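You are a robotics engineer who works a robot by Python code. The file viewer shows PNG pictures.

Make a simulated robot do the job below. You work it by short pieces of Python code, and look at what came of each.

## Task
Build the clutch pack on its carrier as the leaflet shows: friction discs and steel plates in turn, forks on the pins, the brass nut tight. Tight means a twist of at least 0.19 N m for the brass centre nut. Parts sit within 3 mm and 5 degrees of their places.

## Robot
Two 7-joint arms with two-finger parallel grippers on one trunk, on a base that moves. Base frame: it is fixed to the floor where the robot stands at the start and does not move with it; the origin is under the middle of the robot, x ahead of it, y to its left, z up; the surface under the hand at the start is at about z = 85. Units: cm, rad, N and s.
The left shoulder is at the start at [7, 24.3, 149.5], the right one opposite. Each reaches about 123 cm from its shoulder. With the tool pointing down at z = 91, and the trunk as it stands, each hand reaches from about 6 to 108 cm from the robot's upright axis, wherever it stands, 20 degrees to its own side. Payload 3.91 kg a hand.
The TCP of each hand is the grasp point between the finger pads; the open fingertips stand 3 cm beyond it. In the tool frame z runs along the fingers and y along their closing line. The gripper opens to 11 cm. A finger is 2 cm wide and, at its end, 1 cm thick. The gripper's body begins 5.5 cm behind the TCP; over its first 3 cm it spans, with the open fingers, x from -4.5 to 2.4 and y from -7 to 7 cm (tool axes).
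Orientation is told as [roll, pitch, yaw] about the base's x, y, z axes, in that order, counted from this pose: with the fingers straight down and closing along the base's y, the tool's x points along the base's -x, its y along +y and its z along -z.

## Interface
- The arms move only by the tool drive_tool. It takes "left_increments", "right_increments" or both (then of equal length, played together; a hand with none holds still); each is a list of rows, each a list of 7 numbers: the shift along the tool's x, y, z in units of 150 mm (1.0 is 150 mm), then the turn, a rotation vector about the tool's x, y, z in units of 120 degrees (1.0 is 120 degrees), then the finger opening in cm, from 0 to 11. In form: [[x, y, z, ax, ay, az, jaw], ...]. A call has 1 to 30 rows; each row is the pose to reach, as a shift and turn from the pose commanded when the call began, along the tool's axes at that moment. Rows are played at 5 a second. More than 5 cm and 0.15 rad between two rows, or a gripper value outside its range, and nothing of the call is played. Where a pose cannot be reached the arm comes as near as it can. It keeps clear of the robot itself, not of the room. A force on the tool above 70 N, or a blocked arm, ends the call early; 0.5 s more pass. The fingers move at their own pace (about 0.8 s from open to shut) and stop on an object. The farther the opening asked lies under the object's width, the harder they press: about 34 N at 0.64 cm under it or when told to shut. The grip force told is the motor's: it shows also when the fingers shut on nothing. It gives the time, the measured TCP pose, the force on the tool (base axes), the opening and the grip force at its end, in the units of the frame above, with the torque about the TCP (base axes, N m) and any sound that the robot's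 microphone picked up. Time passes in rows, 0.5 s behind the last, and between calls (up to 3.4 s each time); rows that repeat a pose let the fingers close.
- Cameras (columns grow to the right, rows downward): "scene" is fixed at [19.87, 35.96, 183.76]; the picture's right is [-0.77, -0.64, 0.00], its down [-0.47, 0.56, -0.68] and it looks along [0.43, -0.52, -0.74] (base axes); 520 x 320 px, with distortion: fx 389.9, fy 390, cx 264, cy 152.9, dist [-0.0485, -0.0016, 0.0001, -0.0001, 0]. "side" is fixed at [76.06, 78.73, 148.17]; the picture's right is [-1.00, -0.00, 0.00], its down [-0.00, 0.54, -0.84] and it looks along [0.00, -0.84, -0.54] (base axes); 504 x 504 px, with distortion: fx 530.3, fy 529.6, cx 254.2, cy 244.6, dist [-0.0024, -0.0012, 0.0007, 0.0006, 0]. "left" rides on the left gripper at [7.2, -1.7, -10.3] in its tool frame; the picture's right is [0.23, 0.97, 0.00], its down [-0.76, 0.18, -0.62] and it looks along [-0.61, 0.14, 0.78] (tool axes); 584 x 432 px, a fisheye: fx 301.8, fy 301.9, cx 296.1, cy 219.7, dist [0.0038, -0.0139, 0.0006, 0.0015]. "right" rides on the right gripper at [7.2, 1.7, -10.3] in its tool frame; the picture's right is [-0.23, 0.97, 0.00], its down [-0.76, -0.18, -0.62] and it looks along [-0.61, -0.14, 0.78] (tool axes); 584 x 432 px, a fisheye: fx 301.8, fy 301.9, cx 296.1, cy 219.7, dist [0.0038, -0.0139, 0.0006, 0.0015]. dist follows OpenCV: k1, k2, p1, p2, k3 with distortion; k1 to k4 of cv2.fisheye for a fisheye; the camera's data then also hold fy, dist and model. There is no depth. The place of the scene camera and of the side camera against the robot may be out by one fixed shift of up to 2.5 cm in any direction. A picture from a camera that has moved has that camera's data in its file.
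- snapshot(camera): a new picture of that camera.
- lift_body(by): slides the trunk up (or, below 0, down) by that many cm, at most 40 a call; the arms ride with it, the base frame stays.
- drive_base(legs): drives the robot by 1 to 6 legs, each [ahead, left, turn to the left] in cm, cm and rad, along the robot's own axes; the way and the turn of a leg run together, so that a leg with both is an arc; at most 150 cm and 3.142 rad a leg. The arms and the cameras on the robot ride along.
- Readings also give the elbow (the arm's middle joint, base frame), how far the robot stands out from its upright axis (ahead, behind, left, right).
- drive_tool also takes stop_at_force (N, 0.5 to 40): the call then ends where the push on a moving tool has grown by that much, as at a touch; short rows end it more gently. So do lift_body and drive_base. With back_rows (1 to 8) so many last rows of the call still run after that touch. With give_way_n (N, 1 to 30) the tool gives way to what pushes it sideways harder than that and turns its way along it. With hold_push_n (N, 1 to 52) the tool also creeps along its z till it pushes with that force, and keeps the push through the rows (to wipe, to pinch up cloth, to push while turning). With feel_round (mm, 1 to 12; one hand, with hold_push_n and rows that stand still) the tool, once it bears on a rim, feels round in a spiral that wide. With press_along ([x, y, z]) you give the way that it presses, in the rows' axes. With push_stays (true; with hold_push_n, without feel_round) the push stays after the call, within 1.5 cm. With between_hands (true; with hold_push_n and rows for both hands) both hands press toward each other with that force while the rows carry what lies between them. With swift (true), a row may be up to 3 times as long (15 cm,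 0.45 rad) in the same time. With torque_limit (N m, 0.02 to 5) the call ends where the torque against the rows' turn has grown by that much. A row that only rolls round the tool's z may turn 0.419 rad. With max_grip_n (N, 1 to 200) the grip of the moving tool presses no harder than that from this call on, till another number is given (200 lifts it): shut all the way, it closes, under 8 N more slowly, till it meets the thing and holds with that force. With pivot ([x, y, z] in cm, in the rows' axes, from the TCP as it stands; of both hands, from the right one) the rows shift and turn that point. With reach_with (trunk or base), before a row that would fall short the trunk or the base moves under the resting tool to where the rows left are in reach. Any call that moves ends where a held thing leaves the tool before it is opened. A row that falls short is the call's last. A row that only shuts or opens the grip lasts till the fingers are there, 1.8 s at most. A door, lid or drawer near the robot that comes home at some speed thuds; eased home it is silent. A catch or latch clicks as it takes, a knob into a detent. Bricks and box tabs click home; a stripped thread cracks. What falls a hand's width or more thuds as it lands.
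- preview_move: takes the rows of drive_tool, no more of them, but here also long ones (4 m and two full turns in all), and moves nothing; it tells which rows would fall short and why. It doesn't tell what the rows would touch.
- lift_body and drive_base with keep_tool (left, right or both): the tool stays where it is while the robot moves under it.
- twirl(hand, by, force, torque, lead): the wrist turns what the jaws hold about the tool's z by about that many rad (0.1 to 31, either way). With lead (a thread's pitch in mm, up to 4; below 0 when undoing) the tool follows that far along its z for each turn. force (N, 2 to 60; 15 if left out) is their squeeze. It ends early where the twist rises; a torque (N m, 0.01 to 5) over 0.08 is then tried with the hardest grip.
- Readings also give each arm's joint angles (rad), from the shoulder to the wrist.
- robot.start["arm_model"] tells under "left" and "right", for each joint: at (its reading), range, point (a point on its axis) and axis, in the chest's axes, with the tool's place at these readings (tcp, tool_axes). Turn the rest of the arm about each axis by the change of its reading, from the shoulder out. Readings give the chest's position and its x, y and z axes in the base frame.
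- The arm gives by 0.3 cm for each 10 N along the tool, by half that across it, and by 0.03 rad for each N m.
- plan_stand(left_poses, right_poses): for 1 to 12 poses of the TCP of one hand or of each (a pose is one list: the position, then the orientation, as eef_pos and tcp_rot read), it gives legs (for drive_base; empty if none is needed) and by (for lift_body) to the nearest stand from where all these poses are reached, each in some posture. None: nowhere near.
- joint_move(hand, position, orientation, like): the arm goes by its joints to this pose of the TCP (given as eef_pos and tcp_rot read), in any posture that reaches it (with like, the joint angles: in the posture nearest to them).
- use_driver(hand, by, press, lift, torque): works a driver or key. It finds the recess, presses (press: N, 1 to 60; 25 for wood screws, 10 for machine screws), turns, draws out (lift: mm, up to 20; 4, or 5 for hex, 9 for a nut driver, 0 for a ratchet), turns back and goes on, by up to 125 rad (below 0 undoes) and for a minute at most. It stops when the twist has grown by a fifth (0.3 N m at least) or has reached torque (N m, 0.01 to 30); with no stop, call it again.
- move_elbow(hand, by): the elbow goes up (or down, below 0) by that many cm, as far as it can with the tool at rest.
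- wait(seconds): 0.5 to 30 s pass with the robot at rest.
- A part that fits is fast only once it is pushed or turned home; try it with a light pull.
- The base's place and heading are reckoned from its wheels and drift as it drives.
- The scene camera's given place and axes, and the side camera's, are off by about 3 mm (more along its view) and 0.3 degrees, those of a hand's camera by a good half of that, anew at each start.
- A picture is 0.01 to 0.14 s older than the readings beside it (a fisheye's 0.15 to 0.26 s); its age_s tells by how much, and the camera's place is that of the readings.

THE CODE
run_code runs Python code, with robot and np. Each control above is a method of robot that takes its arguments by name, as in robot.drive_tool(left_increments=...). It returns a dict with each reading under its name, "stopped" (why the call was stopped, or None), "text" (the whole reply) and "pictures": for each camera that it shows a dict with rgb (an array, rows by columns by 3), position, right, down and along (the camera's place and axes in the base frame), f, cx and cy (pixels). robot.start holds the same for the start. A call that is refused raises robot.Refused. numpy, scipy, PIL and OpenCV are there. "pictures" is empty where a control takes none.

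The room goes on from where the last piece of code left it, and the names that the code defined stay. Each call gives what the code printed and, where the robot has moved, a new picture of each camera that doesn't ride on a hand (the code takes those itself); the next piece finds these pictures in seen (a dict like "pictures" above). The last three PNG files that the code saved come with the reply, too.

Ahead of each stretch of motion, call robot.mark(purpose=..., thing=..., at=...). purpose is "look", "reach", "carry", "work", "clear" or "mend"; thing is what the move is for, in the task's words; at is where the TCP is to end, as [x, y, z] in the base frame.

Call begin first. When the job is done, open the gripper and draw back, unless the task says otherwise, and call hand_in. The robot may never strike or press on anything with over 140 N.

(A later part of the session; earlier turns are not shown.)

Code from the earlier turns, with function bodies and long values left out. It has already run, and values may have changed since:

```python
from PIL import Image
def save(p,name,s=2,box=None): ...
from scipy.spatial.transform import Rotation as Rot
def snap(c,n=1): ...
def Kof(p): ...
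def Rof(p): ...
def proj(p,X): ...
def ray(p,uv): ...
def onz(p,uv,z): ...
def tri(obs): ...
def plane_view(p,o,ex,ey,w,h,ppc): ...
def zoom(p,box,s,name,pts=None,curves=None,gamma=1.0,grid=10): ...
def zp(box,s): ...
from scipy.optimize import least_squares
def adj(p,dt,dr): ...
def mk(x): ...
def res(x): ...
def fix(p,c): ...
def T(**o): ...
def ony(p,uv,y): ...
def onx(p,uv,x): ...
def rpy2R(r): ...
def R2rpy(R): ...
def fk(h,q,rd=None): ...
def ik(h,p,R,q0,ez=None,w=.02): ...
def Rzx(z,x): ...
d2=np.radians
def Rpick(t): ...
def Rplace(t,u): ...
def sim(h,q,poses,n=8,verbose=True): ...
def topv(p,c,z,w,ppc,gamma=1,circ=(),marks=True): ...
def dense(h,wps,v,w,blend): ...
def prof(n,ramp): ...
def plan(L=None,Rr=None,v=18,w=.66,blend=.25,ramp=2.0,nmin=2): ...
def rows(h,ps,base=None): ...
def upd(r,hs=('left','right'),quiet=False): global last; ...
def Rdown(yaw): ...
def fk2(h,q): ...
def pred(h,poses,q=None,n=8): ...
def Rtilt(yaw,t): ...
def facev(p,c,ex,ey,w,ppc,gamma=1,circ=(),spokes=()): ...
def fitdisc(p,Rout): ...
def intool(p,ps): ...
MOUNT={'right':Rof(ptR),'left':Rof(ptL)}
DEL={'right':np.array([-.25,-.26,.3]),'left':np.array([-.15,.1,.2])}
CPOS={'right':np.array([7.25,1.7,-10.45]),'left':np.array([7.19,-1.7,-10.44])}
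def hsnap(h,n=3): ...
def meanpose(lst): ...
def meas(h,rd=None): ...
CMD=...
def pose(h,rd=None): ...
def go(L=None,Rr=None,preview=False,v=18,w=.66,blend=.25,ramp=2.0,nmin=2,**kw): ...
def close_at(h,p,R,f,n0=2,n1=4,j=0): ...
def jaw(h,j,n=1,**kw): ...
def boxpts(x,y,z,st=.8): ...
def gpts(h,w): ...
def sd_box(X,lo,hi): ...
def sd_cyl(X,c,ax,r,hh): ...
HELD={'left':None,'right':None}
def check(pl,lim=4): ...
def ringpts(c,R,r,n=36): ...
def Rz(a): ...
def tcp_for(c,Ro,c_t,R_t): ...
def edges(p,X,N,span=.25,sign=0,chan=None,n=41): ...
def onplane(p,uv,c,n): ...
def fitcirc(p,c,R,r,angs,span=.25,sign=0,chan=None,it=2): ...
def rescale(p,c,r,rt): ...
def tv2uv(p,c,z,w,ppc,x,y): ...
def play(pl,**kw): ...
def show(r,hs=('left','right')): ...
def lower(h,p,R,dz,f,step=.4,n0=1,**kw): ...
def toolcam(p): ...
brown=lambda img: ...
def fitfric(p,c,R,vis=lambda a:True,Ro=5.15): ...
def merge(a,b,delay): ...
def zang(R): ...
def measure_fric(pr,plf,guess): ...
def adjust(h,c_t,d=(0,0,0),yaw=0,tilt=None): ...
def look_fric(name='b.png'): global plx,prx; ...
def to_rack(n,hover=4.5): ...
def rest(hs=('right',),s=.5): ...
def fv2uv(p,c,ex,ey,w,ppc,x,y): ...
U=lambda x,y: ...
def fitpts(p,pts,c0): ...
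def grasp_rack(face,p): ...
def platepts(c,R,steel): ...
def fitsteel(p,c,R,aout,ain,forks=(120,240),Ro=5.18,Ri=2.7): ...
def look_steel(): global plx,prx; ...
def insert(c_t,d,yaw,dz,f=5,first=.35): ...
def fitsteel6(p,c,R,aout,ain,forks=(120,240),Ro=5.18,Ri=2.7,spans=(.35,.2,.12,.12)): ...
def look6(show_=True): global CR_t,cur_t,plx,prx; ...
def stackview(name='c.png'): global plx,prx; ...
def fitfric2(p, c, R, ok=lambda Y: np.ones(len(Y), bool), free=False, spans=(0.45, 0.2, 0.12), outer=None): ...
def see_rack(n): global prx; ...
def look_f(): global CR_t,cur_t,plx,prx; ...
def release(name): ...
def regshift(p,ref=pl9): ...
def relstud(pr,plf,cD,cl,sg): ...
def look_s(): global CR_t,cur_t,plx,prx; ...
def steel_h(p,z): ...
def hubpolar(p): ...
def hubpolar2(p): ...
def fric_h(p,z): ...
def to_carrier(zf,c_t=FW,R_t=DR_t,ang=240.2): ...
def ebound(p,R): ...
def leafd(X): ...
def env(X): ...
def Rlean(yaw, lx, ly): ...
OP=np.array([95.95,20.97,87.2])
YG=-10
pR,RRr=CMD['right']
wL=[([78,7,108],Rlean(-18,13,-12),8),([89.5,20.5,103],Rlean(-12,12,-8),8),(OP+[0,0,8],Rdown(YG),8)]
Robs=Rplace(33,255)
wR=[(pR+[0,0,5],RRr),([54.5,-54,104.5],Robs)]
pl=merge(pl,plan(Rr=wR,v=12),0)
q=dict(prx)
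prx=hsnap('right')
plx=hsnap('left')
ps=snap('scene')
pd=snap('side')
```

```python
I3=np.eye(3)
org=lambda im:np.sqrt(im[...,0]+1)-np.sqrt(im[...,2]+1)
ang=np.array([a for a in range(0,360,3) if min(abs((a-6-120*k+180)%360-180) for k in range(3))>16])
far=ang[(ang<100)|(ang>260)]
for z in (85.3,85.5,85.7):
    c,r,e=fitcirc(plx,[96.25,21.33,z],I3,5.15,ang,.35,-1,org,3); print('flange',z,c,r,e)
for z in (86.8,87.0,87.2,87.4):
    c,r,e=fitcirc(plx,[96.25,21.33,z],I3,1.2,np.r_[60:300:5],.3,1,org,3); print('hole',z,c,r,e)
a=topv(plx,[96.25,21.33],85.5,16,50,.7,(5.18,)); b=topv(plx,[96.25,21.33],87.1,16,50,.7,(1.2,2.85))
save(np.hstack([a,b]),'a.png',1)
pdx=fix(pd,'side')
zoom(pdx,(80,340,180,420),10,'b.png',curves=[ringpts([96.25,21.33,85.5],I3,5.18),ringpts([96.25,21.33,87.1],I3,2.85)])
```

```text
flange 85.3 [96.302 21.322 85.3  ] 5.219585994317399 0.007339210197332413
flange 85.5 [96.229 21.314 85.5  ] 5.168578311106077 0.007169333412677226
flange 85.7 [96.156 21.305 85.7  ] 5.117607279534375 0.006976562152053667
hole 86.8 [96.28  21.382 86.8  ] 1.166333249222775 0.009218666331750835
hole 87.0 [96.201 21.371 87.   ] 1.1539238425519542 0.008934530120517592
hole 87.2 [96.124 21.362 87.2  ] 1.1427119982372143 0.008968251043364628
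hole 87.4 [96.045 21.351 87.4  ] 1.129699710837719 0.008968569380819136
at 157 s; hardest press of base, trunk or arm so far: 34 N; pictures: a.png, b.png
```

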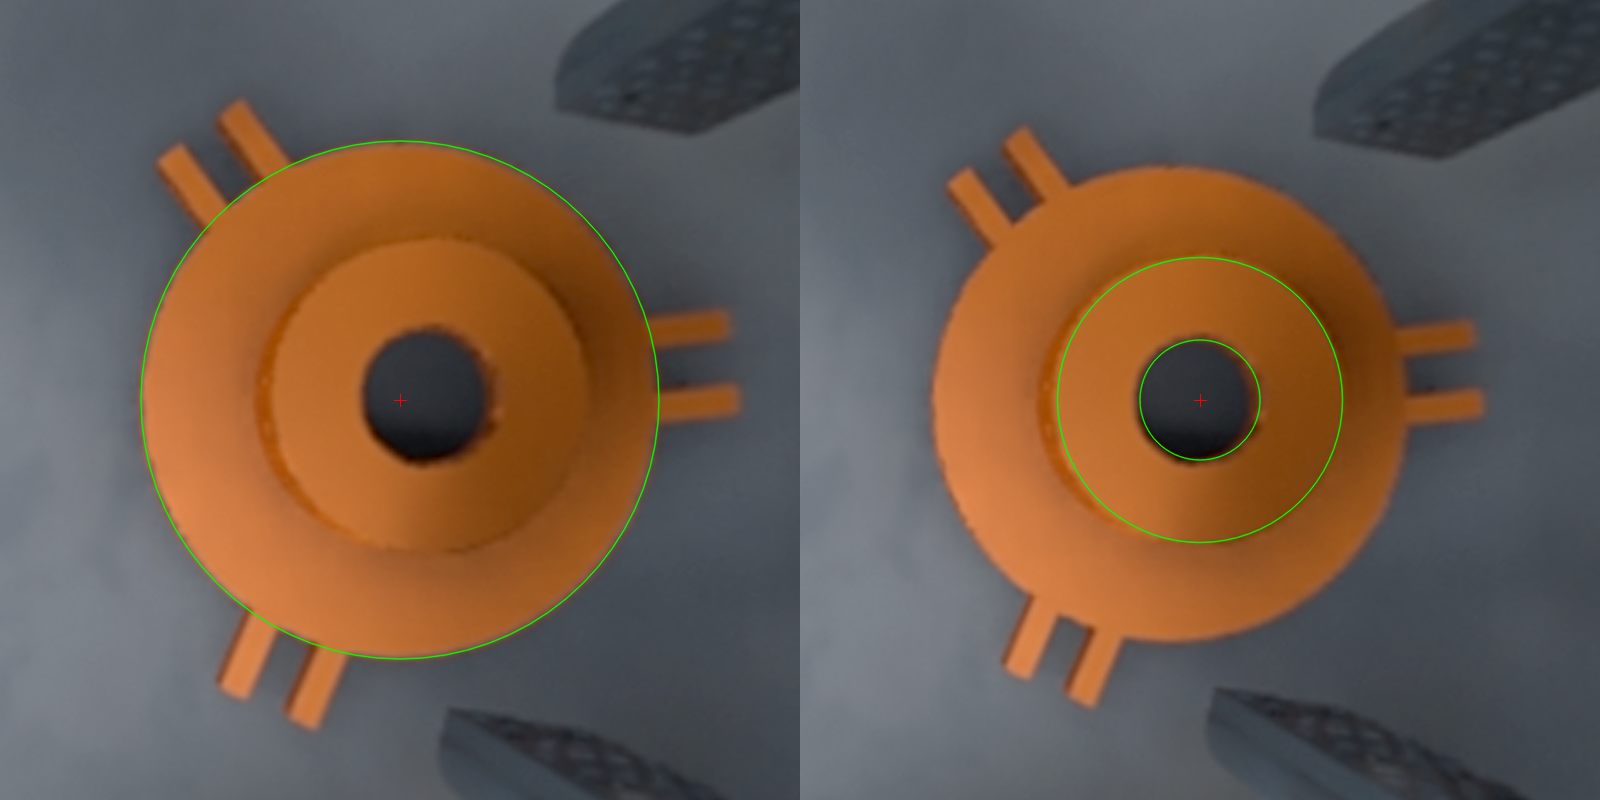

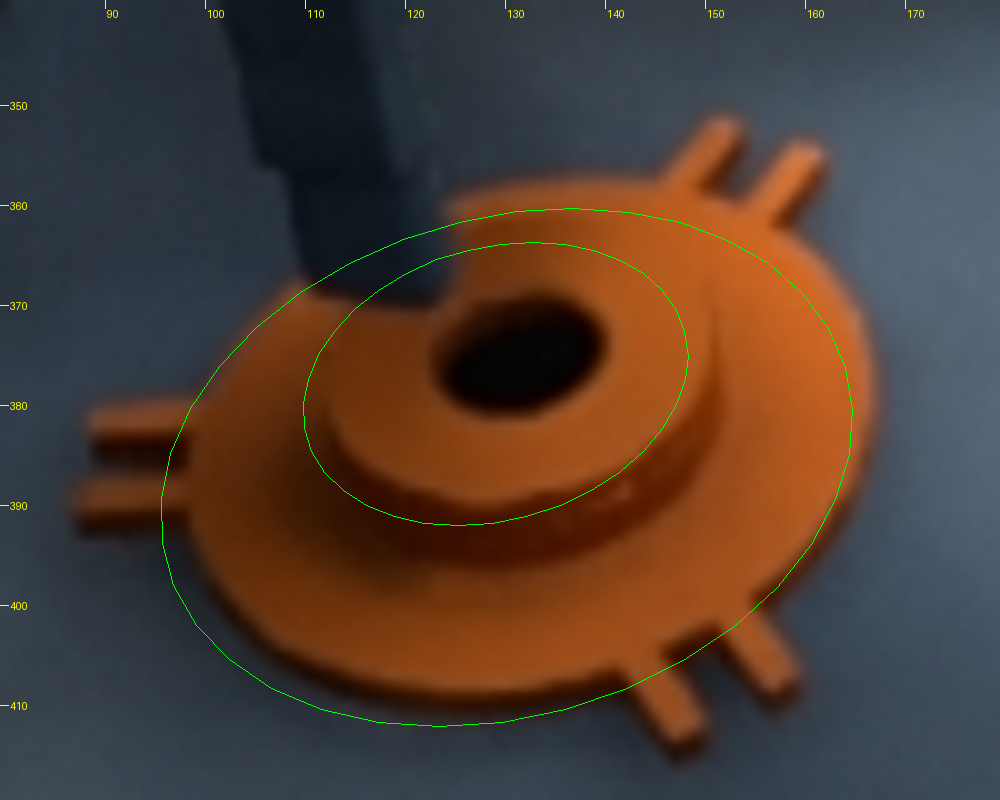

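```python
Rg=Rdown(-10); Pg=np.array([96.23,21.42,88.85])
robot.mark(purpose='reach',thing='orange pressure plate',at=[96.23,21.42,88.6])
pl=plan(L=[(Pg+[0,0,3.5],Rg,7.6),(Pg,Rg,7.2)],v=8); check(pl,3)
r=play(pl); r=rest(('left',))
p1=hsnap('left'); print(p1['tool'])
c,r_,e=fitcirc(p1,[96.25,21.33,85.45],I3,5.18,ang[(ang>100)&(ang<235)],.35,-1,org,3); print(c,r_,e,rescale(p1,c,r_,5.18))
save(p1,'a.png',2)
pd=snap('side'); zoom(pd,(80,320,180,420),10,'b.png')
```

```text
{('LR',): (74.79, 0, 'body', 'fing'), ('left', 'fing', 'table'): (0.75, 5)}
left elbow y range 41.4 44.2 end [ 52.331  41.43  125.105] qmin [ 1.066  0.385 -1.395  0.874  1.218 -1.333  0.329] qmax [ 1.109  0.439 -1.387  1.001  1.226 -1.26   0.39 ]
t 158.8 stopped:  {'hardest press of base, trunk or arm so far': '34 N', 'stops so far': 1}
  left [96.35, 21.23, 88.85] [0.0, 0.0, -0.174] F [0.3, -0.2, 0.0]  T [-0.02, -0.01, 0.0] w 7.23 0.1 
     q [1.07, 0.382, -1.398, 0.866, 1.222, -1.248, 0.325] elb [52.75, 41.06, 125.42]
t 159.3 stopped:  {'hardest press of base, trunk or arm so far': '34 N', 'stops so far': 1}
  left [96.35, 21.21, 88.88] [0.0, -0.002, -0.174] F [0.2, -0.4, -0.3] [0.4, -0.01, -0.15] T [0.01, 0.03, 0.0] w 7.23 0.1 
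     q [1.07, 0.382, -1.398, 0.867, 1.222, -1.248, 0.326] elb [52.75, 41.06, 125.42]
(array([96.404, 21.266, 88.99 ]), array([[-0.985,  0.175,  0.003],
       [ 0.175,  0.985,  0.001],
       [-0.002,  0.002, -1.   ]]))
[96.423 21.345 85.45 ] 5.163716529814616 0.0062364940920969225 [96.446 21.346 85.407]
at 159 s; hardest press of base, trunk or arm so far: 34 N; pictures: scene, side, a.png, b.png
```

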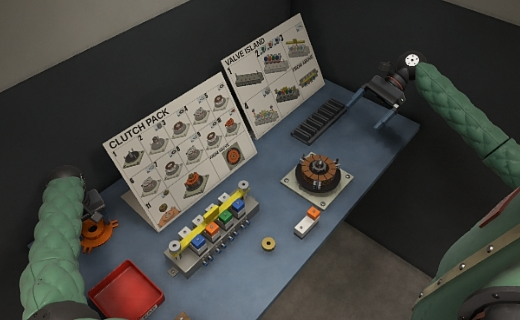

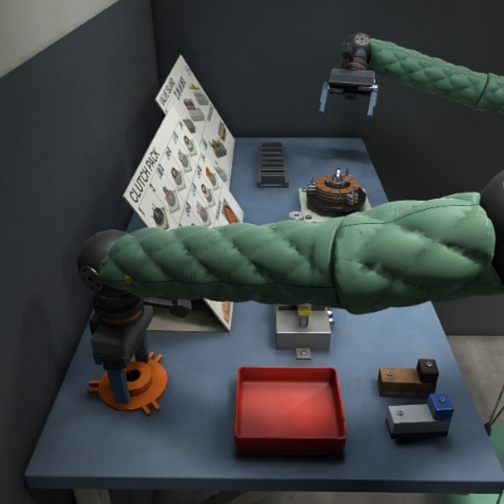

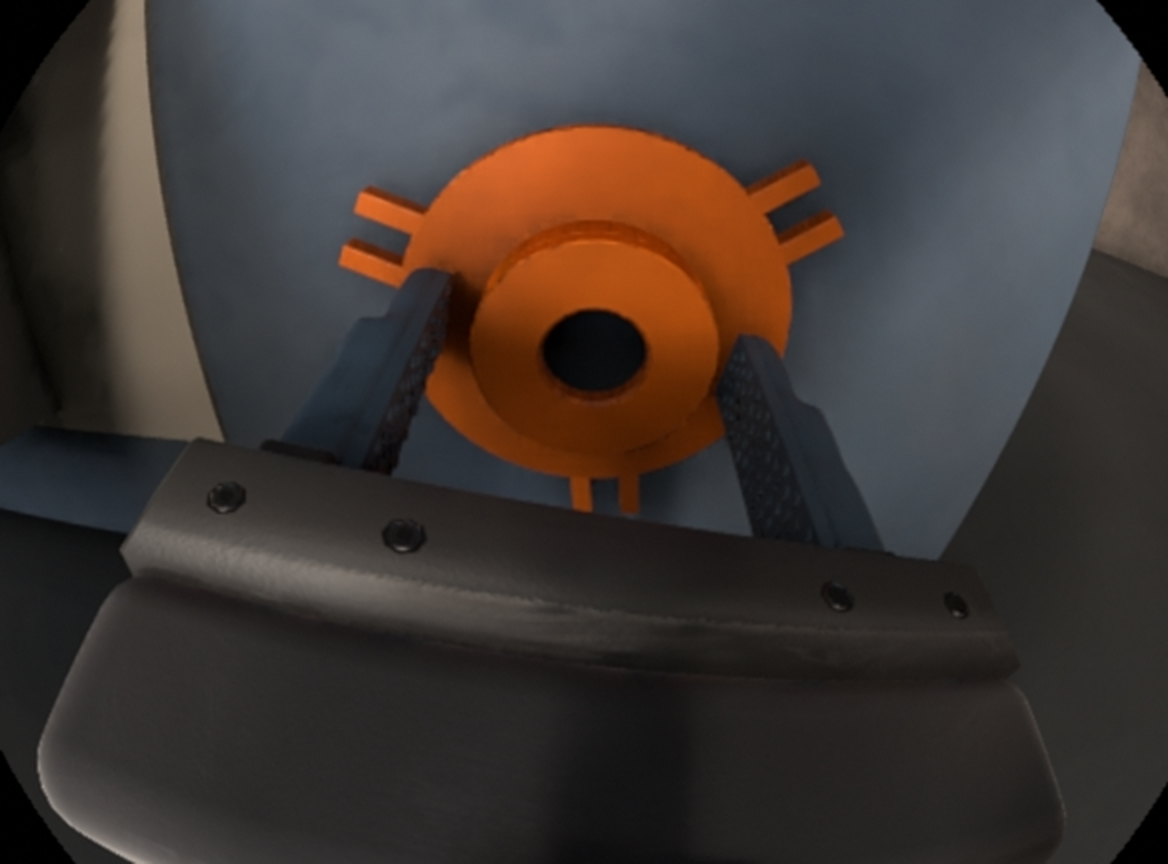

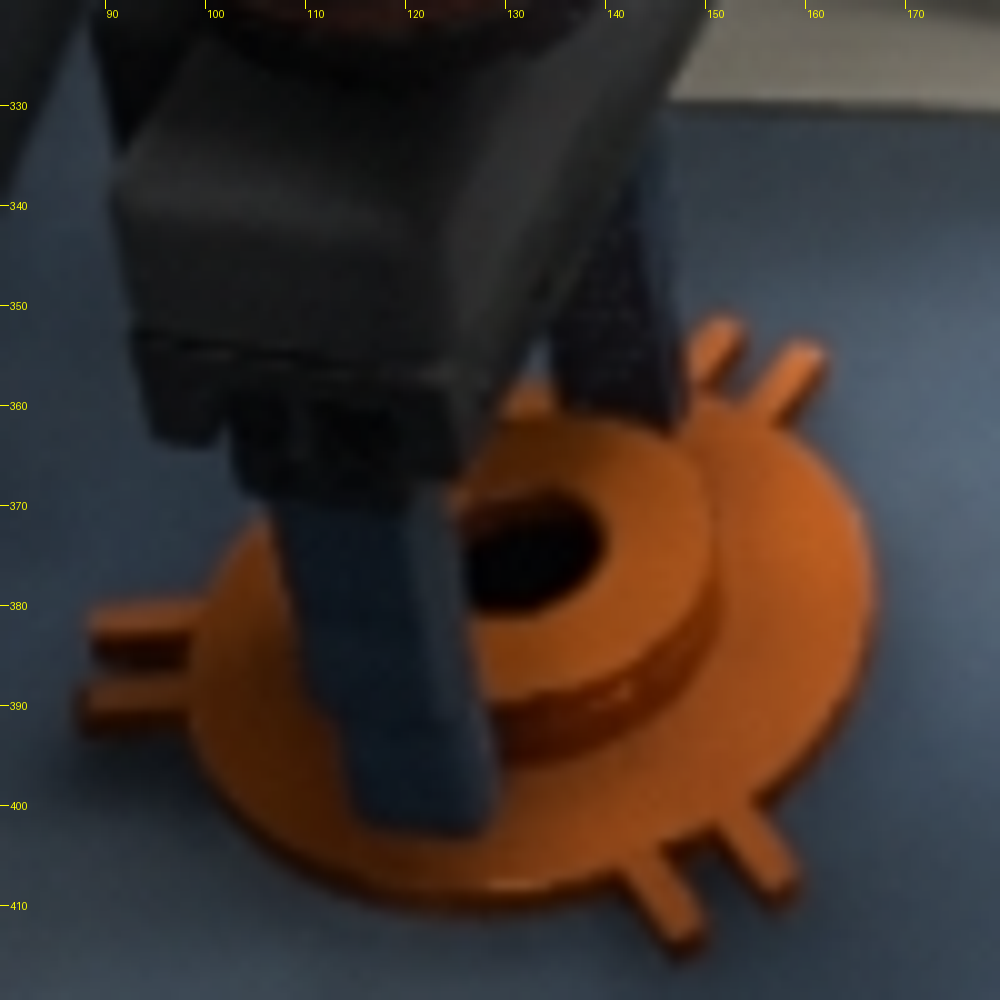

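```python
Pg2=Pg+[0.02,0.05,-0.35]
r=close_at('left',Pg2,Rg,32,n0=1,n1=4)
p2=hsnap('left'); print(p2['tool'])
save(p2,'a.png',2)
pd=snap('side'); zoom(pd,(80,320,180,420),10,'b.png')
```

```text
t 160.6 stopped:  {'hardest press of base, trunk or arm so far': '34 N', 'stops so far': 1}
  left [96.48, 21.22, 88.64] [0.0, 0.002, -0.174] F [-1.2, 2.0, 3.3] [-0.58, 1.88, 2.07] T [0.13, -0.02, 0.04] w 5.91 34.2 
     q [1.068, 0.377, -1.396, 0.857, 1.222, -1.25, 0.321] elb [52.23, 41.0, 125.01]
(array([96.32 , 21.263, 88.736]), array([[-0.985,  0.174, -0.001],
       [ 0.174,  0.985,  0.002],
       [ 0.001,  0.002, -1.   ]]))
at 161 s; hardest press of base, trunk or arm so far: 34 N; pictures: scene, side, a.png, b.png
```

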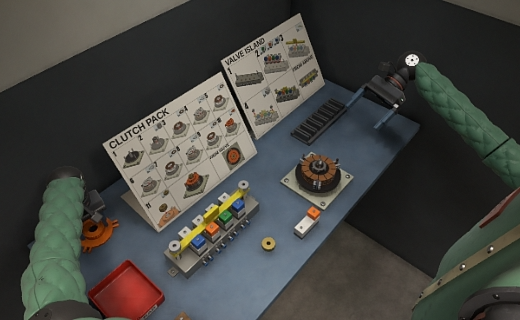

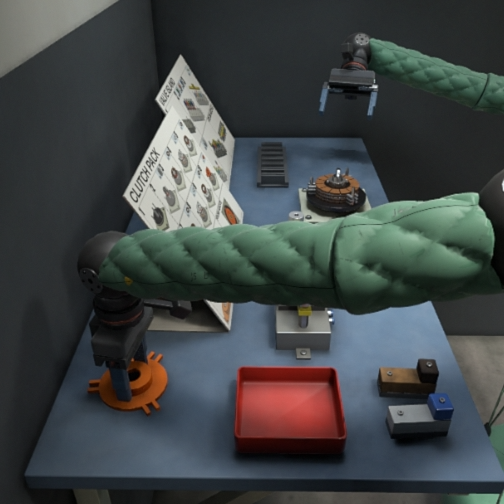

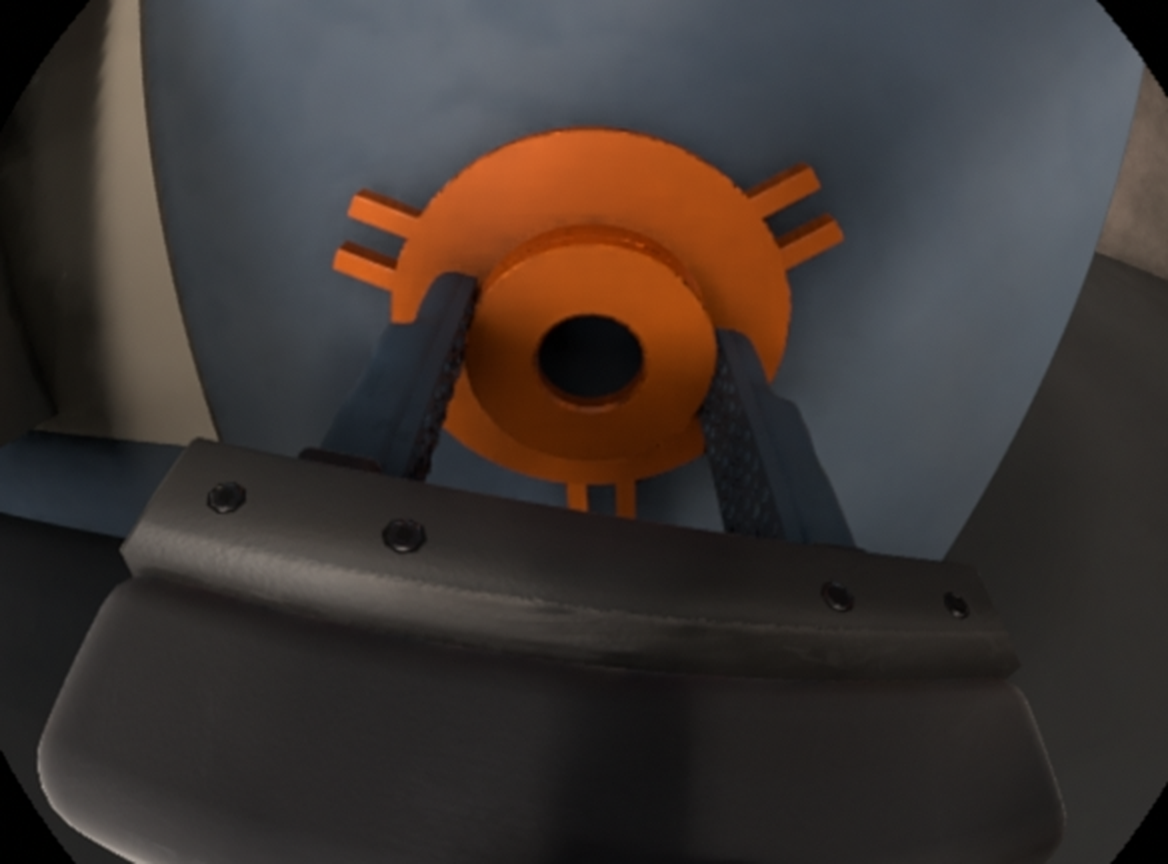

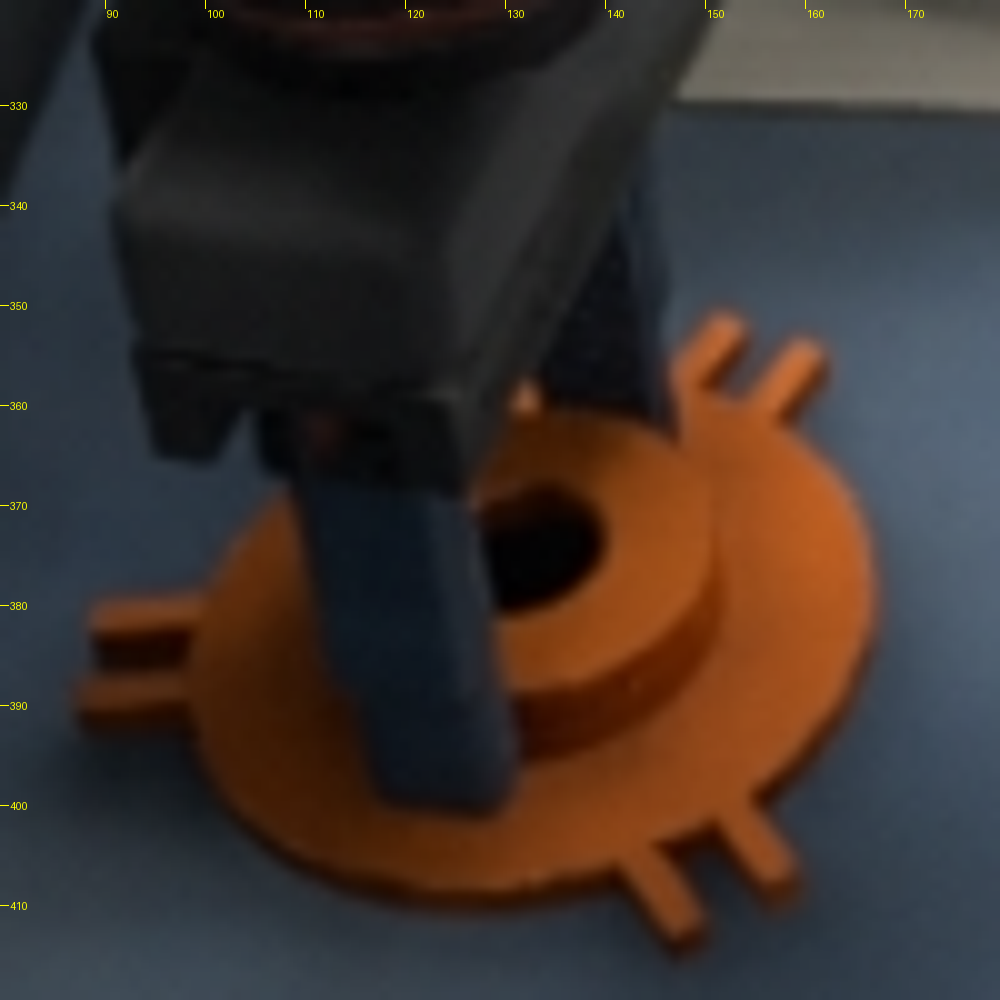

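```python
def fitorange(p,c,R,aout,forks=(120,240),Ro=5.18,spans=(.3,.2,.12,.12),free=(0,1,2,3,4,5)):
    c=np.array(c,float); R=np.array(R); o=np.array(p['position'])
    dirs=lambda a:np.c_[np.cos(d2(a)),np.sin(d2(a)),0*a]
    TH=.4
    for span in spans:
        No=dirs(aout)@R.T
        X=c+Ro*No; low=(((o-X)*No).sum(1)>0)*TH   # side wall visible: silhouette is the lower edge
        uo,_=edges(p,X-low[:,None]*R[:,2],No,span,-1,org); FK=[]
        for a in forks:
            d=R@Rz(a)[:,0]; t=R@Rz(a)[:,1]; rr=(np.arange(5.5,6.7,.1) if a else np.arange(5.45,6.1,.1))[:,None]
            for off,sg in ((-1.02,1),(-.46,-1),(.46,1),(1.02,-1)):
                Xf=c+(rr*d+off*t); lo=TH*float((o-Xf.mean(0))@(-sg*t)>0)
                FK.append((a,off,lo,edges(p,Xf-lo*R[:,2],np.tile(t,(len(rr),1)),min(span,.22),sg,org)[0]))
        def f(y):
            x=np.zeros(6); x[list(free)]=y
            Rn=R@Rot.from_rotvec(x[3:6]).as_matrix(); cn=c+x[:3]
            loc=lambda uv,lo:(onplane(p,uv,cn-lo*Rn[:,2],Rn[:,2])-cn)@Rn
            O=np.where(low[:,None]>0,loc(uo,TH),loc(uo,0)); r=[np.hypot(O[:,0],O[:,1])-Ro]
            for a,off,lo,uv in FK: r.append((loc(uv,lo)@Rz(a))[:,1]-off)
            return np.concatenate(r)
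        s=least_squares(f,np.zeros(len(free)),loss='cauchy',f_scale=.05); x=np.zeros(6); x[list(free)]=s.x
        c=c+x[:3]; R=R@Rot.from_rotvec(x[3:6]).as_matrix()
    return c,R,np.median(abs(s.fun))
AO=np.r_[-36:-15:3,16:26:3,75:104:3,137:224:3].astype(float)
c,Ro_,e=fitorange(p2,[96.35,21.33,85.45],Rz(6),AO); print(c,Rot.from_matrix(Ro_).as_rotvec(degrees=True),e)
c,Ro_,e=fitorange(p2,[96.35,21.33,85.45],Rz(6),AO,free=(0,1,2,5)); print(c,Rot.from_matrix(Ro_).as_rotvec(degrees=True),e)
tp,tR=p2['tool']; Oc=tR.T@(c-tp); OR=tR.T@Ro_; print(Oc)
sp=[(a,5,7.5) for a in (0,120,240)]
save(np.hstack([facev(p2,c,Ro_[:,0],Ro_[:,1],16,50,.7,(5.18,3.0),sp),facev(p2,c+1.5*Ro_[:,2],Ro_[:,0],Ro_[:,1],8,100,.7,(1.25,3.0))]),'a.png',1)
HELD['left']=np.vstack([platepts(Oc,OR,True),platepts(Oc+[0,0,.4],OR,True)])
```

```text
[96.414 21.243 85.436] [-0.2    0.607  6.384] 0.0294859806726904
[96.424 21.248 85.398] [0.   0.   6.58] 0.0471614437281031
[-0.108 -0.003  3.338]
at 161 s; hardest press of base, trunk or arm so far: 34 N; pictures: a.png
```

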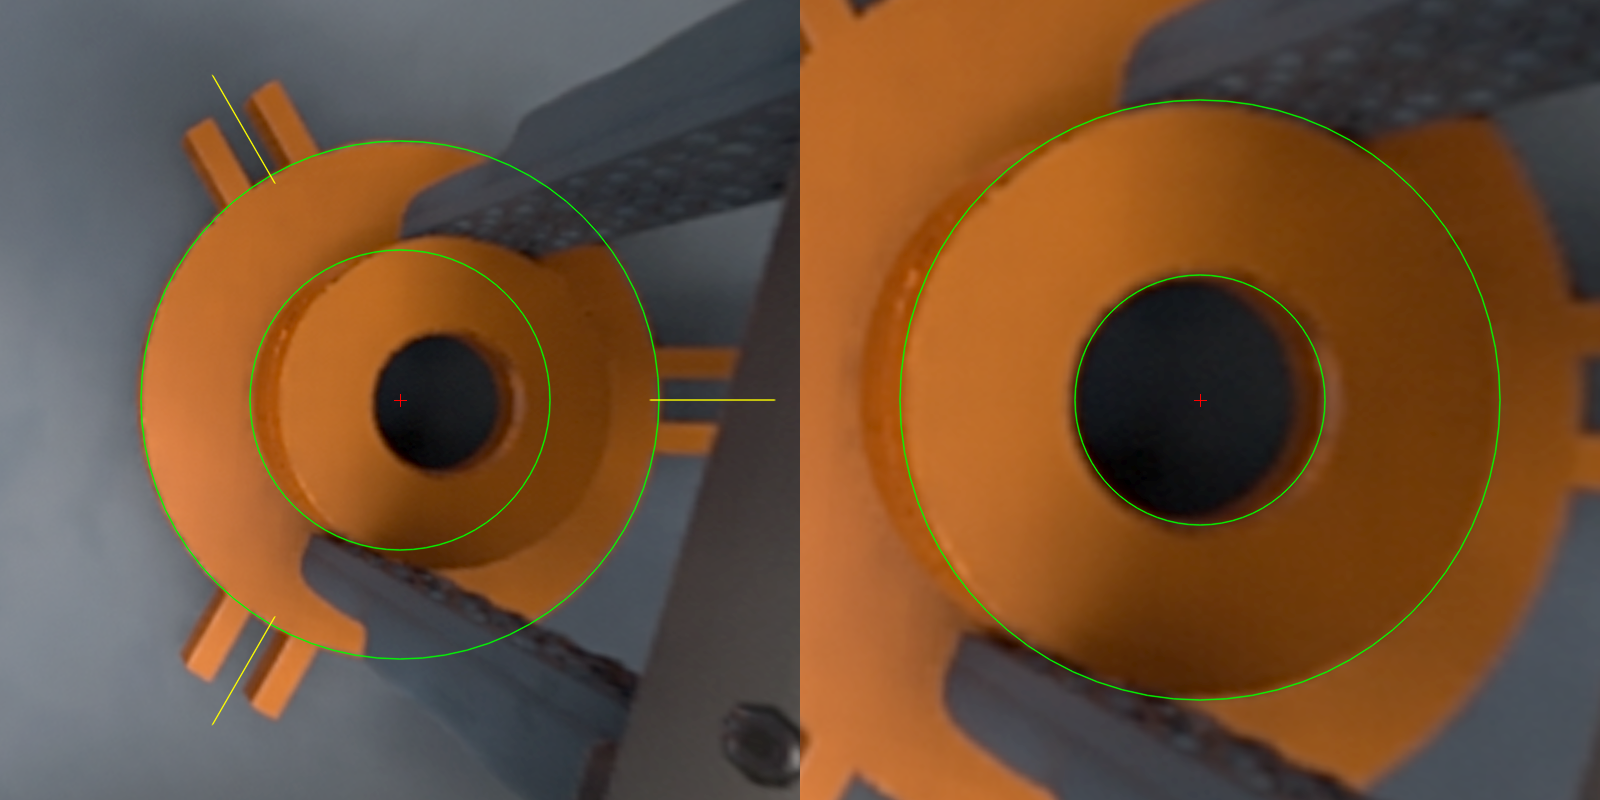

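```python
Ph,Rh=tcp_for([58.07,-35.65,97.6],Rz(-.4),Oc,OR); print(Ph,Rot.from_matrix(Rh@Rdown(0).T).as_rotvec(degrees=True))
Rh=Rdown(-16.9)
P0=CMD['left'][0]
cands={
'A':[(P0+[0,0,5],Rg),([91,21.5,103],Rlean(-12,12,-8)),([80,14,109],Rlean(-16,20,-16)),([68,-10,109],Rlean(-17,8,-8)),(Ph+[0,1,4.5],Rh),(Ph,Rh)],
'B':[(P0+[0,0,5],Rg),([90,21,105],Rlean(-12,13,-9)),([80,11,110],Rlean(-16,16,-14)),([68,-12,109],Rlean(-17,6,-6)),(Ph+[0,1,4.5],Rh),(Ph,Rh)],
'C':[(P0+[0,0,5],Rg),([90,20.5,107],Rlean(-12,12,-9)),([80,8,111],Rlean(-16,13,-12)),([68,-14,109],Rlean(-17,5,-5)),(Ph+[0,1,4.5],Rh),(Ph,Rh)]}
for k,w in cands.items():
    pl=plan(L=w,v=18); print(k,len(pl['left'])); check(pl,7); print(np.round([ebound(p,R) for p,R,j in pl['left']],1))
print([round(ebound(np.array(p,float),R),1) for p,R in [([78,7,108],Rlean(-18,13,-12)),([84,14,105.5],Rlean(-15,12.5,-10)),([89.5,20.5,103],Rlean(-12,12,-8))]])
```

```text
[ 57.969 -35.622 100.938] [  0.112   0.038 -17.002]
A 27
{('left', 'fing', 'table'): (1.29, 0), ('left', 'body', 'leaf'): (3.2, 5), ('left', 'body', 'back'): (5.8, 0), ('left', 'held', 'table'): (0.54, 0), ('left', 'held', 'leaf'): (4.34, 7), ('left', 'held', 'back'): (3.68, 0), ('left', 'arm', 'leaf'): (3.97, 4), ('left', 'arm', 'back'): (5.25, 0), ('LR',): (9.97, 26, 'body', 'fing'), ('left', 'fing', 'leaf'): (4.89, 5), ('left', 'held', 'island'): (6.12, 18), ('left', 'held', 'carrier'): (4.21, 26), ('left', 'fing', 'carrier'): (2.87, 26), ('left', 'held', 'pins'): (3.73, 26), ('left', 'fing', 'pins'): (4.73, 26)}
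left elbow y range 14.6 47.2 end [ 52.866  14.581 122.616] qmin [ 1.041 -0.114 -1.56   0.88   1.04  -1.885  0.329] qmax [ 1.217  0.503 -1.397  1.652  1.386 -1.266  1.268]
[41.6 42.9 44.3 45.4 46.2 46.8 47.1 47.2 47.1 46.6 45.7 44.5 43.1 41.6 39.9 38.  35.9 33.6 31.1 28.5 25.8 23.  20.2 17.5 15.5 14.5 14.2]
B 27
{('left', 'fing', 'table'): (1.29, 0), ('left', 'body', 'leaf'): (3.25, 5), ('left', 'body', 'back'): (5.8, 0), ('left', 'held', 'table'): (0.53, 0), ('left', 'held', 'leaf'): (3.79, 7), ('left', 'held', 'back'): (3.68, 0), ('left', 'arm', 'leaf'): (3.97, 4), ('left', 'arm', 'back'): (5.25, 0), ('LR',): (9.97, 26, 'body', 'fing'), ('left', 'fing', 'leaf'): (4.98, 6), ('left', 'held', 'island'): (6.46, 20), ('left', 'held', 'carrier'): (4.21, 26), ('left', 'fing', 'carrier'): (2.87, 26), ('left', 'held', 'pins'): (3.73, 26), ('left', 'fing', 'pins'): (4.73, 26)}
left elbow y range 14.6 47.2 end [ 52.867  14.581 122.617] qmin [ 1.041 -0.114 -1.56   0.88   1.04  -1.845  0.329] qmax [ 1.222  0.501 -1.396  1.651  1.363 -1.266  1.268]
[41.6 42.9 44.4 45.5 46.3 46.9 47.2 47.2 46.9 46.4 45.5 44.4 43.  41.5 39.8 38.  35.9 33.7 31.2 28.6 25.9 23.1 20.3 17.5 15.5 14.5 14.2]
C 27
{('left', 'fing', 'table'): (1.29, 0), ('left', 'body', 'leaf'): (3.32, 5), ('left', 'body', 'back'): (5.8, 0), ('left', 'held', 'table'): (0.54, 0), ('left', 'held', 'leaf'): (3.34, 7), ('left', 'held', 'back'): (3.68, 0), ('left', 'arm', 'leaf'): (3.93, 4), ('left', 'arm', 'back'): (5.25, 0), ('LR',): (9.97, 26, 'body', 'fing'), ('left', 'fing', 'leaf'): (4.72, 6), ('left', 'held', 'island'): (6.63, 20), ('left', 'held', 'carrier'): (4.21, 26), ('left', 'fing', 'carrier'): (2.87, 26), ('left', 'held', 'pins'): (3.73, 26), ('left', 'fing', 'pins'): (4.73, 26)}
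left elbow y range 14.6 47.3 end [ 52.904  14.582 122.682] qmin [ 1.043 -0.114 -1.562  0.88   1.042 -1.813  0.329] qmax [ 1.228  0.504 -1.396  1.636  1.346 -1.266  1.268]
[41.6 43.  44.4 45.6 46.5 47.1 47.4 47.3 46.8 46.2 45.3 44.1 42.8 41.2 39.6 37.7 35.7 33.5 31.1 28.5 25.8 23.1 20.3 17.6 15.5 14.5 14.2]
[np.float64(44.9), np.float64(46.8), np.float64(47.1)]
at 161 s; hardest press of base, trunk or arm so far: 34 N; pictures: none, as the robot has not moved
```

```python
Ph=np.array([57.97,-35.62,94.75+3.34])
w=[(P0+[0,0,4.5],Rg),([90.8,21.0,103],Rlean(-12,12,-8.5)),([80,12.5,109],Rlean(-16,18,-15)),([68,-11,109],Rlean(-17,7,-7)),(Ph+[0,0.3,7],Rh),(Ph,Rh)]
pl=plan(L=w,v=17.5,ramp=3); print(len(pl['left'])); check(pl,5); print(np.round([ebound(p,R) for p,R,j in pl['left']],1))
print(np.array([x[0] for x in pl['left'][-7:]]))
print(robot.preview_move(left_increments=rows('left',pl['left']))['text'])
```

```text
29
{('left', 'fing', 'table'): (0.98, 0), ('left', 'held', 'table'): (0.23, 0), ('left', 'held', 'back'): (3.68, 0), ('LR',): (9.59, 28, 'body', 'fing'), ('left', 'body', 'leaf'): (2.94, 5), ('left', 'arm', 'leaf'): (3.33, 5), ('left', 'held', 'leaf'): (3.59, 7), ('left', 'fing', 'leaf'): (4.43, 6), ('left', 'fing', 'carrier'): (1.8, 28), ('left', 'fing', 'pins'): (2.28, 28), ('left', 'held', 'carrier'): (3.94, 28), ('left', 'held', 'pins'): (0.97, 28)}
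left elbow y range 14.4 46.9 end [ 52.162  14.426 121.499] qmin [ 1.018 -0.117 -1.581  0.873  1.02  -1.861  0.326] qmax [ 1.215  0.495 -1.397  1.652  1.372 -1.262  1.264]
[41.5 42.3 43.6 44.7 45.6 46.2 46.7 46.9 46.9 46.6 45.9 44.9 43.6 42.2 40.6 38.9 36.9 34.8 32.4 29.8 27.2 24.5 21.7 18.9 16.4 14.8 14.3 14.1 14.1]
[[ 61.26  -27.343 106.372]
 [ 59.942 -30.539 105.859]
 [ 58.769 -33.399 105.015]
 [ 58.113 -35.066 103.006]
 [ 57.97  -35.52  100.418]
 [ 57.97  -35.595  98.672]
 [ 57.97  -35.62   98.09 ]]
every row is in reach
at 161 s; hardest press of base, trunk or arm so far: 34 N; pictures: scene, side
```

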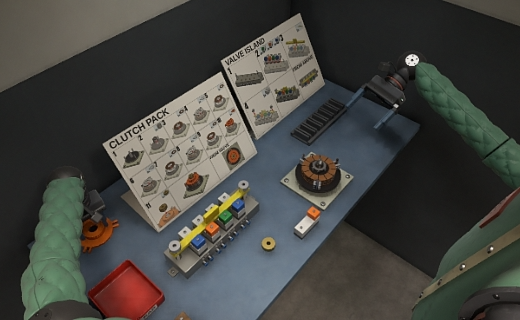

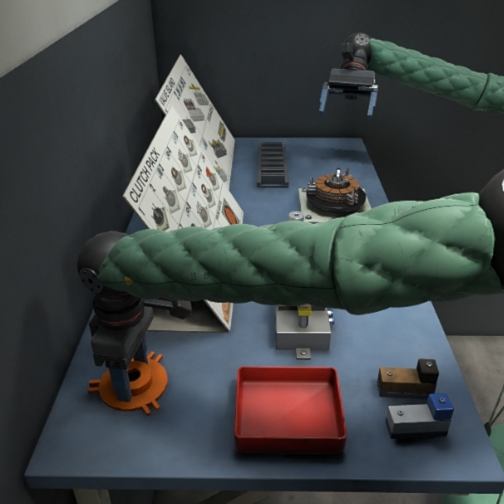

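```python
Ph=np.array([57.97,-35.62,95.1+3.34])
w=[(P0+[0,0,4.5],Rg),([90.8,21.2,103],Rlean(-12,12,-8.3)),([80,12.5,109],Rlean(-16,18,-15)),([68,-11,109],Rlean(-17,7,-7)),(Ph+[0,0.3,7],Rh),(Ph,Rh)]
pl=plan(L=w,v=17.5,ramp=3); print(len(pl['left']))
robot.mark(purpose='carry',thing='orange pressure plate',at=[57.97,-35.62,95.6])
r=play(pl); r=rest(('left',))
p3=hsnap('left'); q3=hsnap('right'); print(p3['tool'])
save(p3,'a.png',2); save(q3,'b.png',2)
```

```text
29
t 166.8 stopped:  {'hardest press of base, trunk or arm so far': '34 N', 'stops so far': 1}
  left [58.15, -35.77, 98.82] [-0.001, -0.001, -0.293] F [0.4, 1.3, -4.1]  T [0.04, 0.0, -0.04] w 5.89 33.5 
     q [1.051, -0.11, -1.609, 1.422, 1.049, -1.513, 1.26] elb [53.37, 14.37, 122.54]
t 167.3 stopped:  {'hardest press of base, trunk or arm so far': '34 N', 'stops so far': 1}
  left [58.16, -35.75, 98.83] [-0.001, 0.0, -0.293] F [0.9, 0.4, -5.6] [-0.28, 0.23, -5.23] T [0.02, 0.01, -0.02] w 5.89 34.2 
     q [1.051, -0.11, -1.609, 1.422, 1.049, -1.513, 1.26] elb [52.84, 14.62, 122.88]
(array([ 58.127, -35.809,  98.831]), array([[-0.956,  0.293,  0.001],
       [ 0.293,  0.956, -0.001],
       [-0.002, -0.   , -1.   ]]))
at 167 s; hardest press of base, trunk or arm so far: 34 N; pictures: scene, side, a.png, b.png
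```

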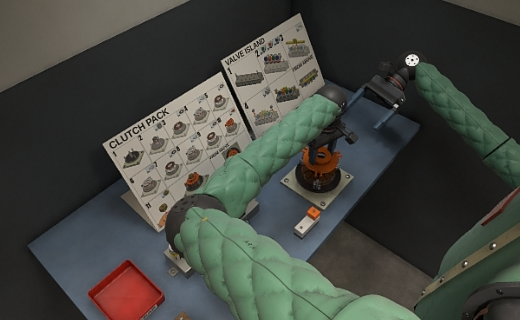

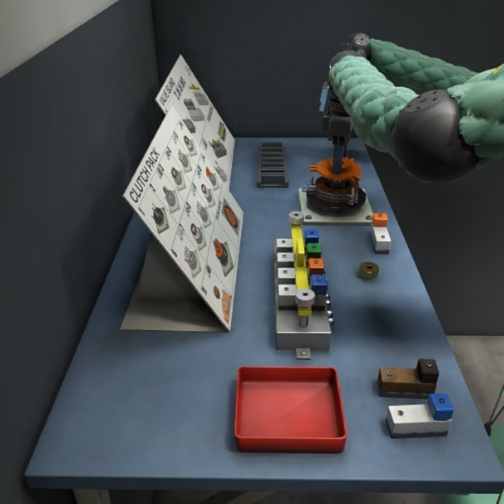

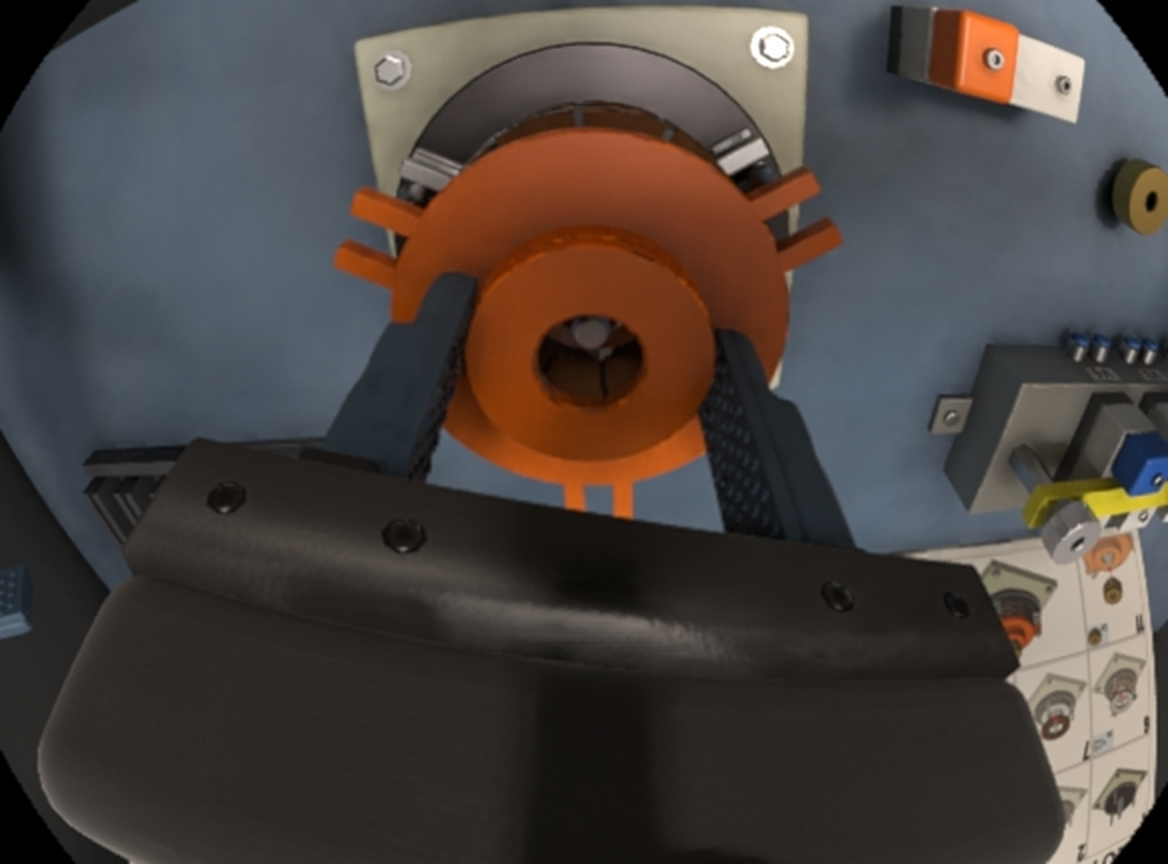

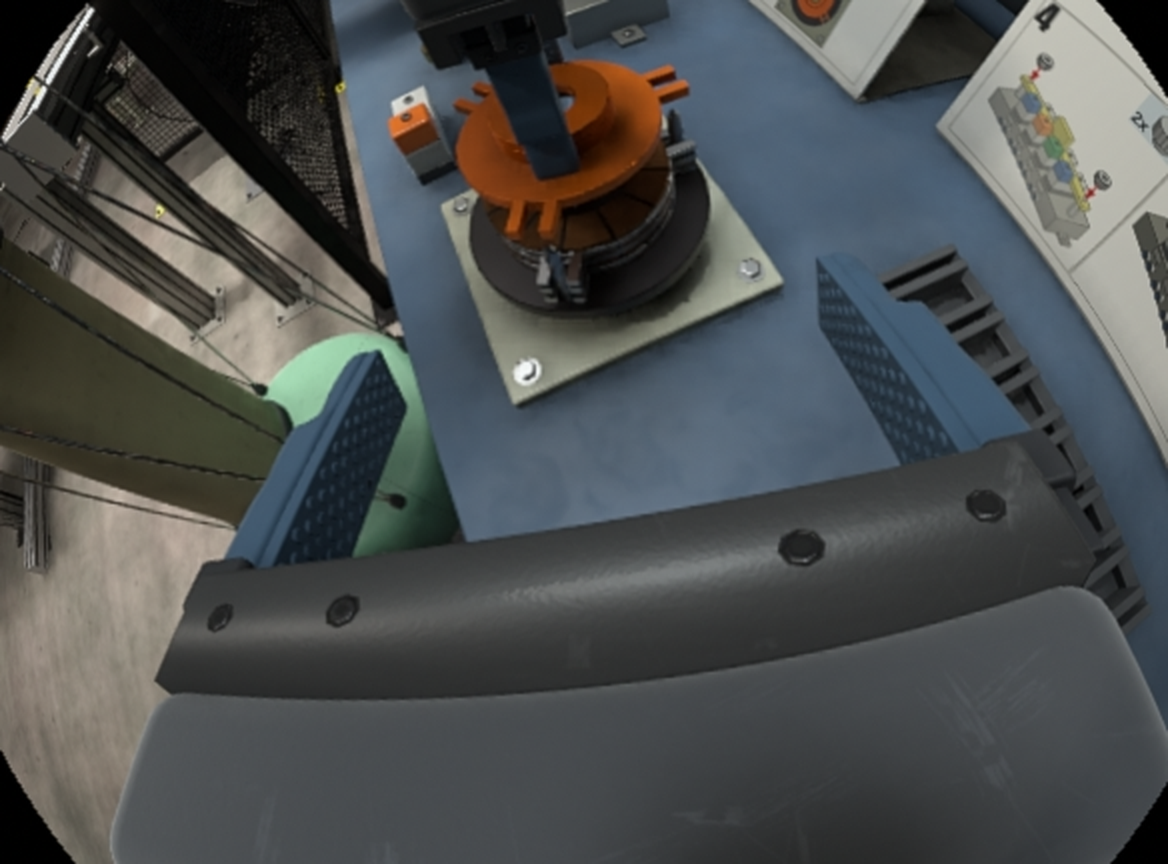

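```python
def orangeL(p):
    tp,tR=p['tool']
    c,R,e=fitorange(p,tp+tR@Oc,tR@OR,AO,free=(0,1,2,5)); print('plate L',c,Rot.from_matrix(R).as_rotvec(degrees=True),round(e,3),'in tool',tR.T@(c-tp))
    c6,R6,e=fitorange(p,tp+tR@Oc,tR@OR,AO); print('   6dof',c6,Rot.from_matrix(R6).as_rotvec(degrees=True),round(e,3))
    cc,rr,e=fitcirc(p,[58.07,-35.65,89.1],I3,7.0,np.r_[125:238:2],.35,1,None,3); print('carrier',cc,rr,round(e,3),rescale(p,cc,rr,7.0))
    return c,R,cc
c,R,cc=orangeL(p3)
for z in (95.4,95.6,95.8):
    print('stud',fitcirc(p3,[58.07,-35.65,z],I3,.48,np.r_[-100:100:8],.25,-1,None,3))
save(np.hstack([topv(p3,c[:2],95.65,5,160,.6,(.5,)),topv(p3,c[:2],91.45,18,800/18,.6,(5.18,))]),'a.png',1)
AR=np.r_[-104:-16:3,16:50:3,150:224:3].astype(float)
cr,Rr_,e=fitorange(q3,c+[.18,.18,0],R,AR,forks=(0,240),free=(0,1,2,5)); print('plate R',cr,Rot.from_matrix(Rr_).as_rotvec(degrees=True),e)
print('carrier R',fitcirc(q3,[58.25,-35.47,89.1],I3,7.0,np.r_[160:180:3,-10:10:3],.3,1,None,1))
pins=[np.array([58.25,-35.47,93.5])+6*Rz(a-.4)[:,0] for a in (0,120,240)]
zoom(q3,(210,15,370,175),7,'b.png',gamma=.6,curves=[ringpts(cr,Rr_,5.18)]+[ringpts(x,I3,.3) for x in pins]+[np.array([cr+6*(Rr_@Rz(a))[:,0],cr+6*(Rr_@Rz(a))[:,0]-[0,0,cr[2]-93.5]]) for a in (0,120,240)])
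```

```text
plate L [ 58.252 -35.887  95.488] [-0.16  -0.104 -1.43 ] 0.032 in tool [-0.137 -0.037  3.343]
   6dof [ 58.269 -35.848  95.458] [-1.08  -0.354 -1.627] 0.03
carrier [ 58.112 -35.844  89.1  ] 6.976186888864731 0.005 [ 58.136 -35.846  89.032]
stud (array([ 58.3  , -35.841,  95.4  ]), np.float64(0.43171136077319094), np.float64(0.007385245361260784))
stud (array([ 58.191, -35.833,  95.6  ]), np.float64(0.4250473775437679), np.float64(0.007384944690537298))
stud (array([ 58.088, -35.825,  95.8  ]), np.float64(0.4165485180376525), np.float64(0.006567451761526177))
plate R [ 58.182 -36.264  96.33 ] [-0.158 -0.106 -3.458] 0.055169636398954225
carrier R (array([ 58.311, -35.614,  89.1  ]), np.float64(7.108639250690206), np.float64(0.008541645832579547))
at 167 s; hardest press of base, trunk or arm so far: 34 N; pictures: a.png, b.png
```

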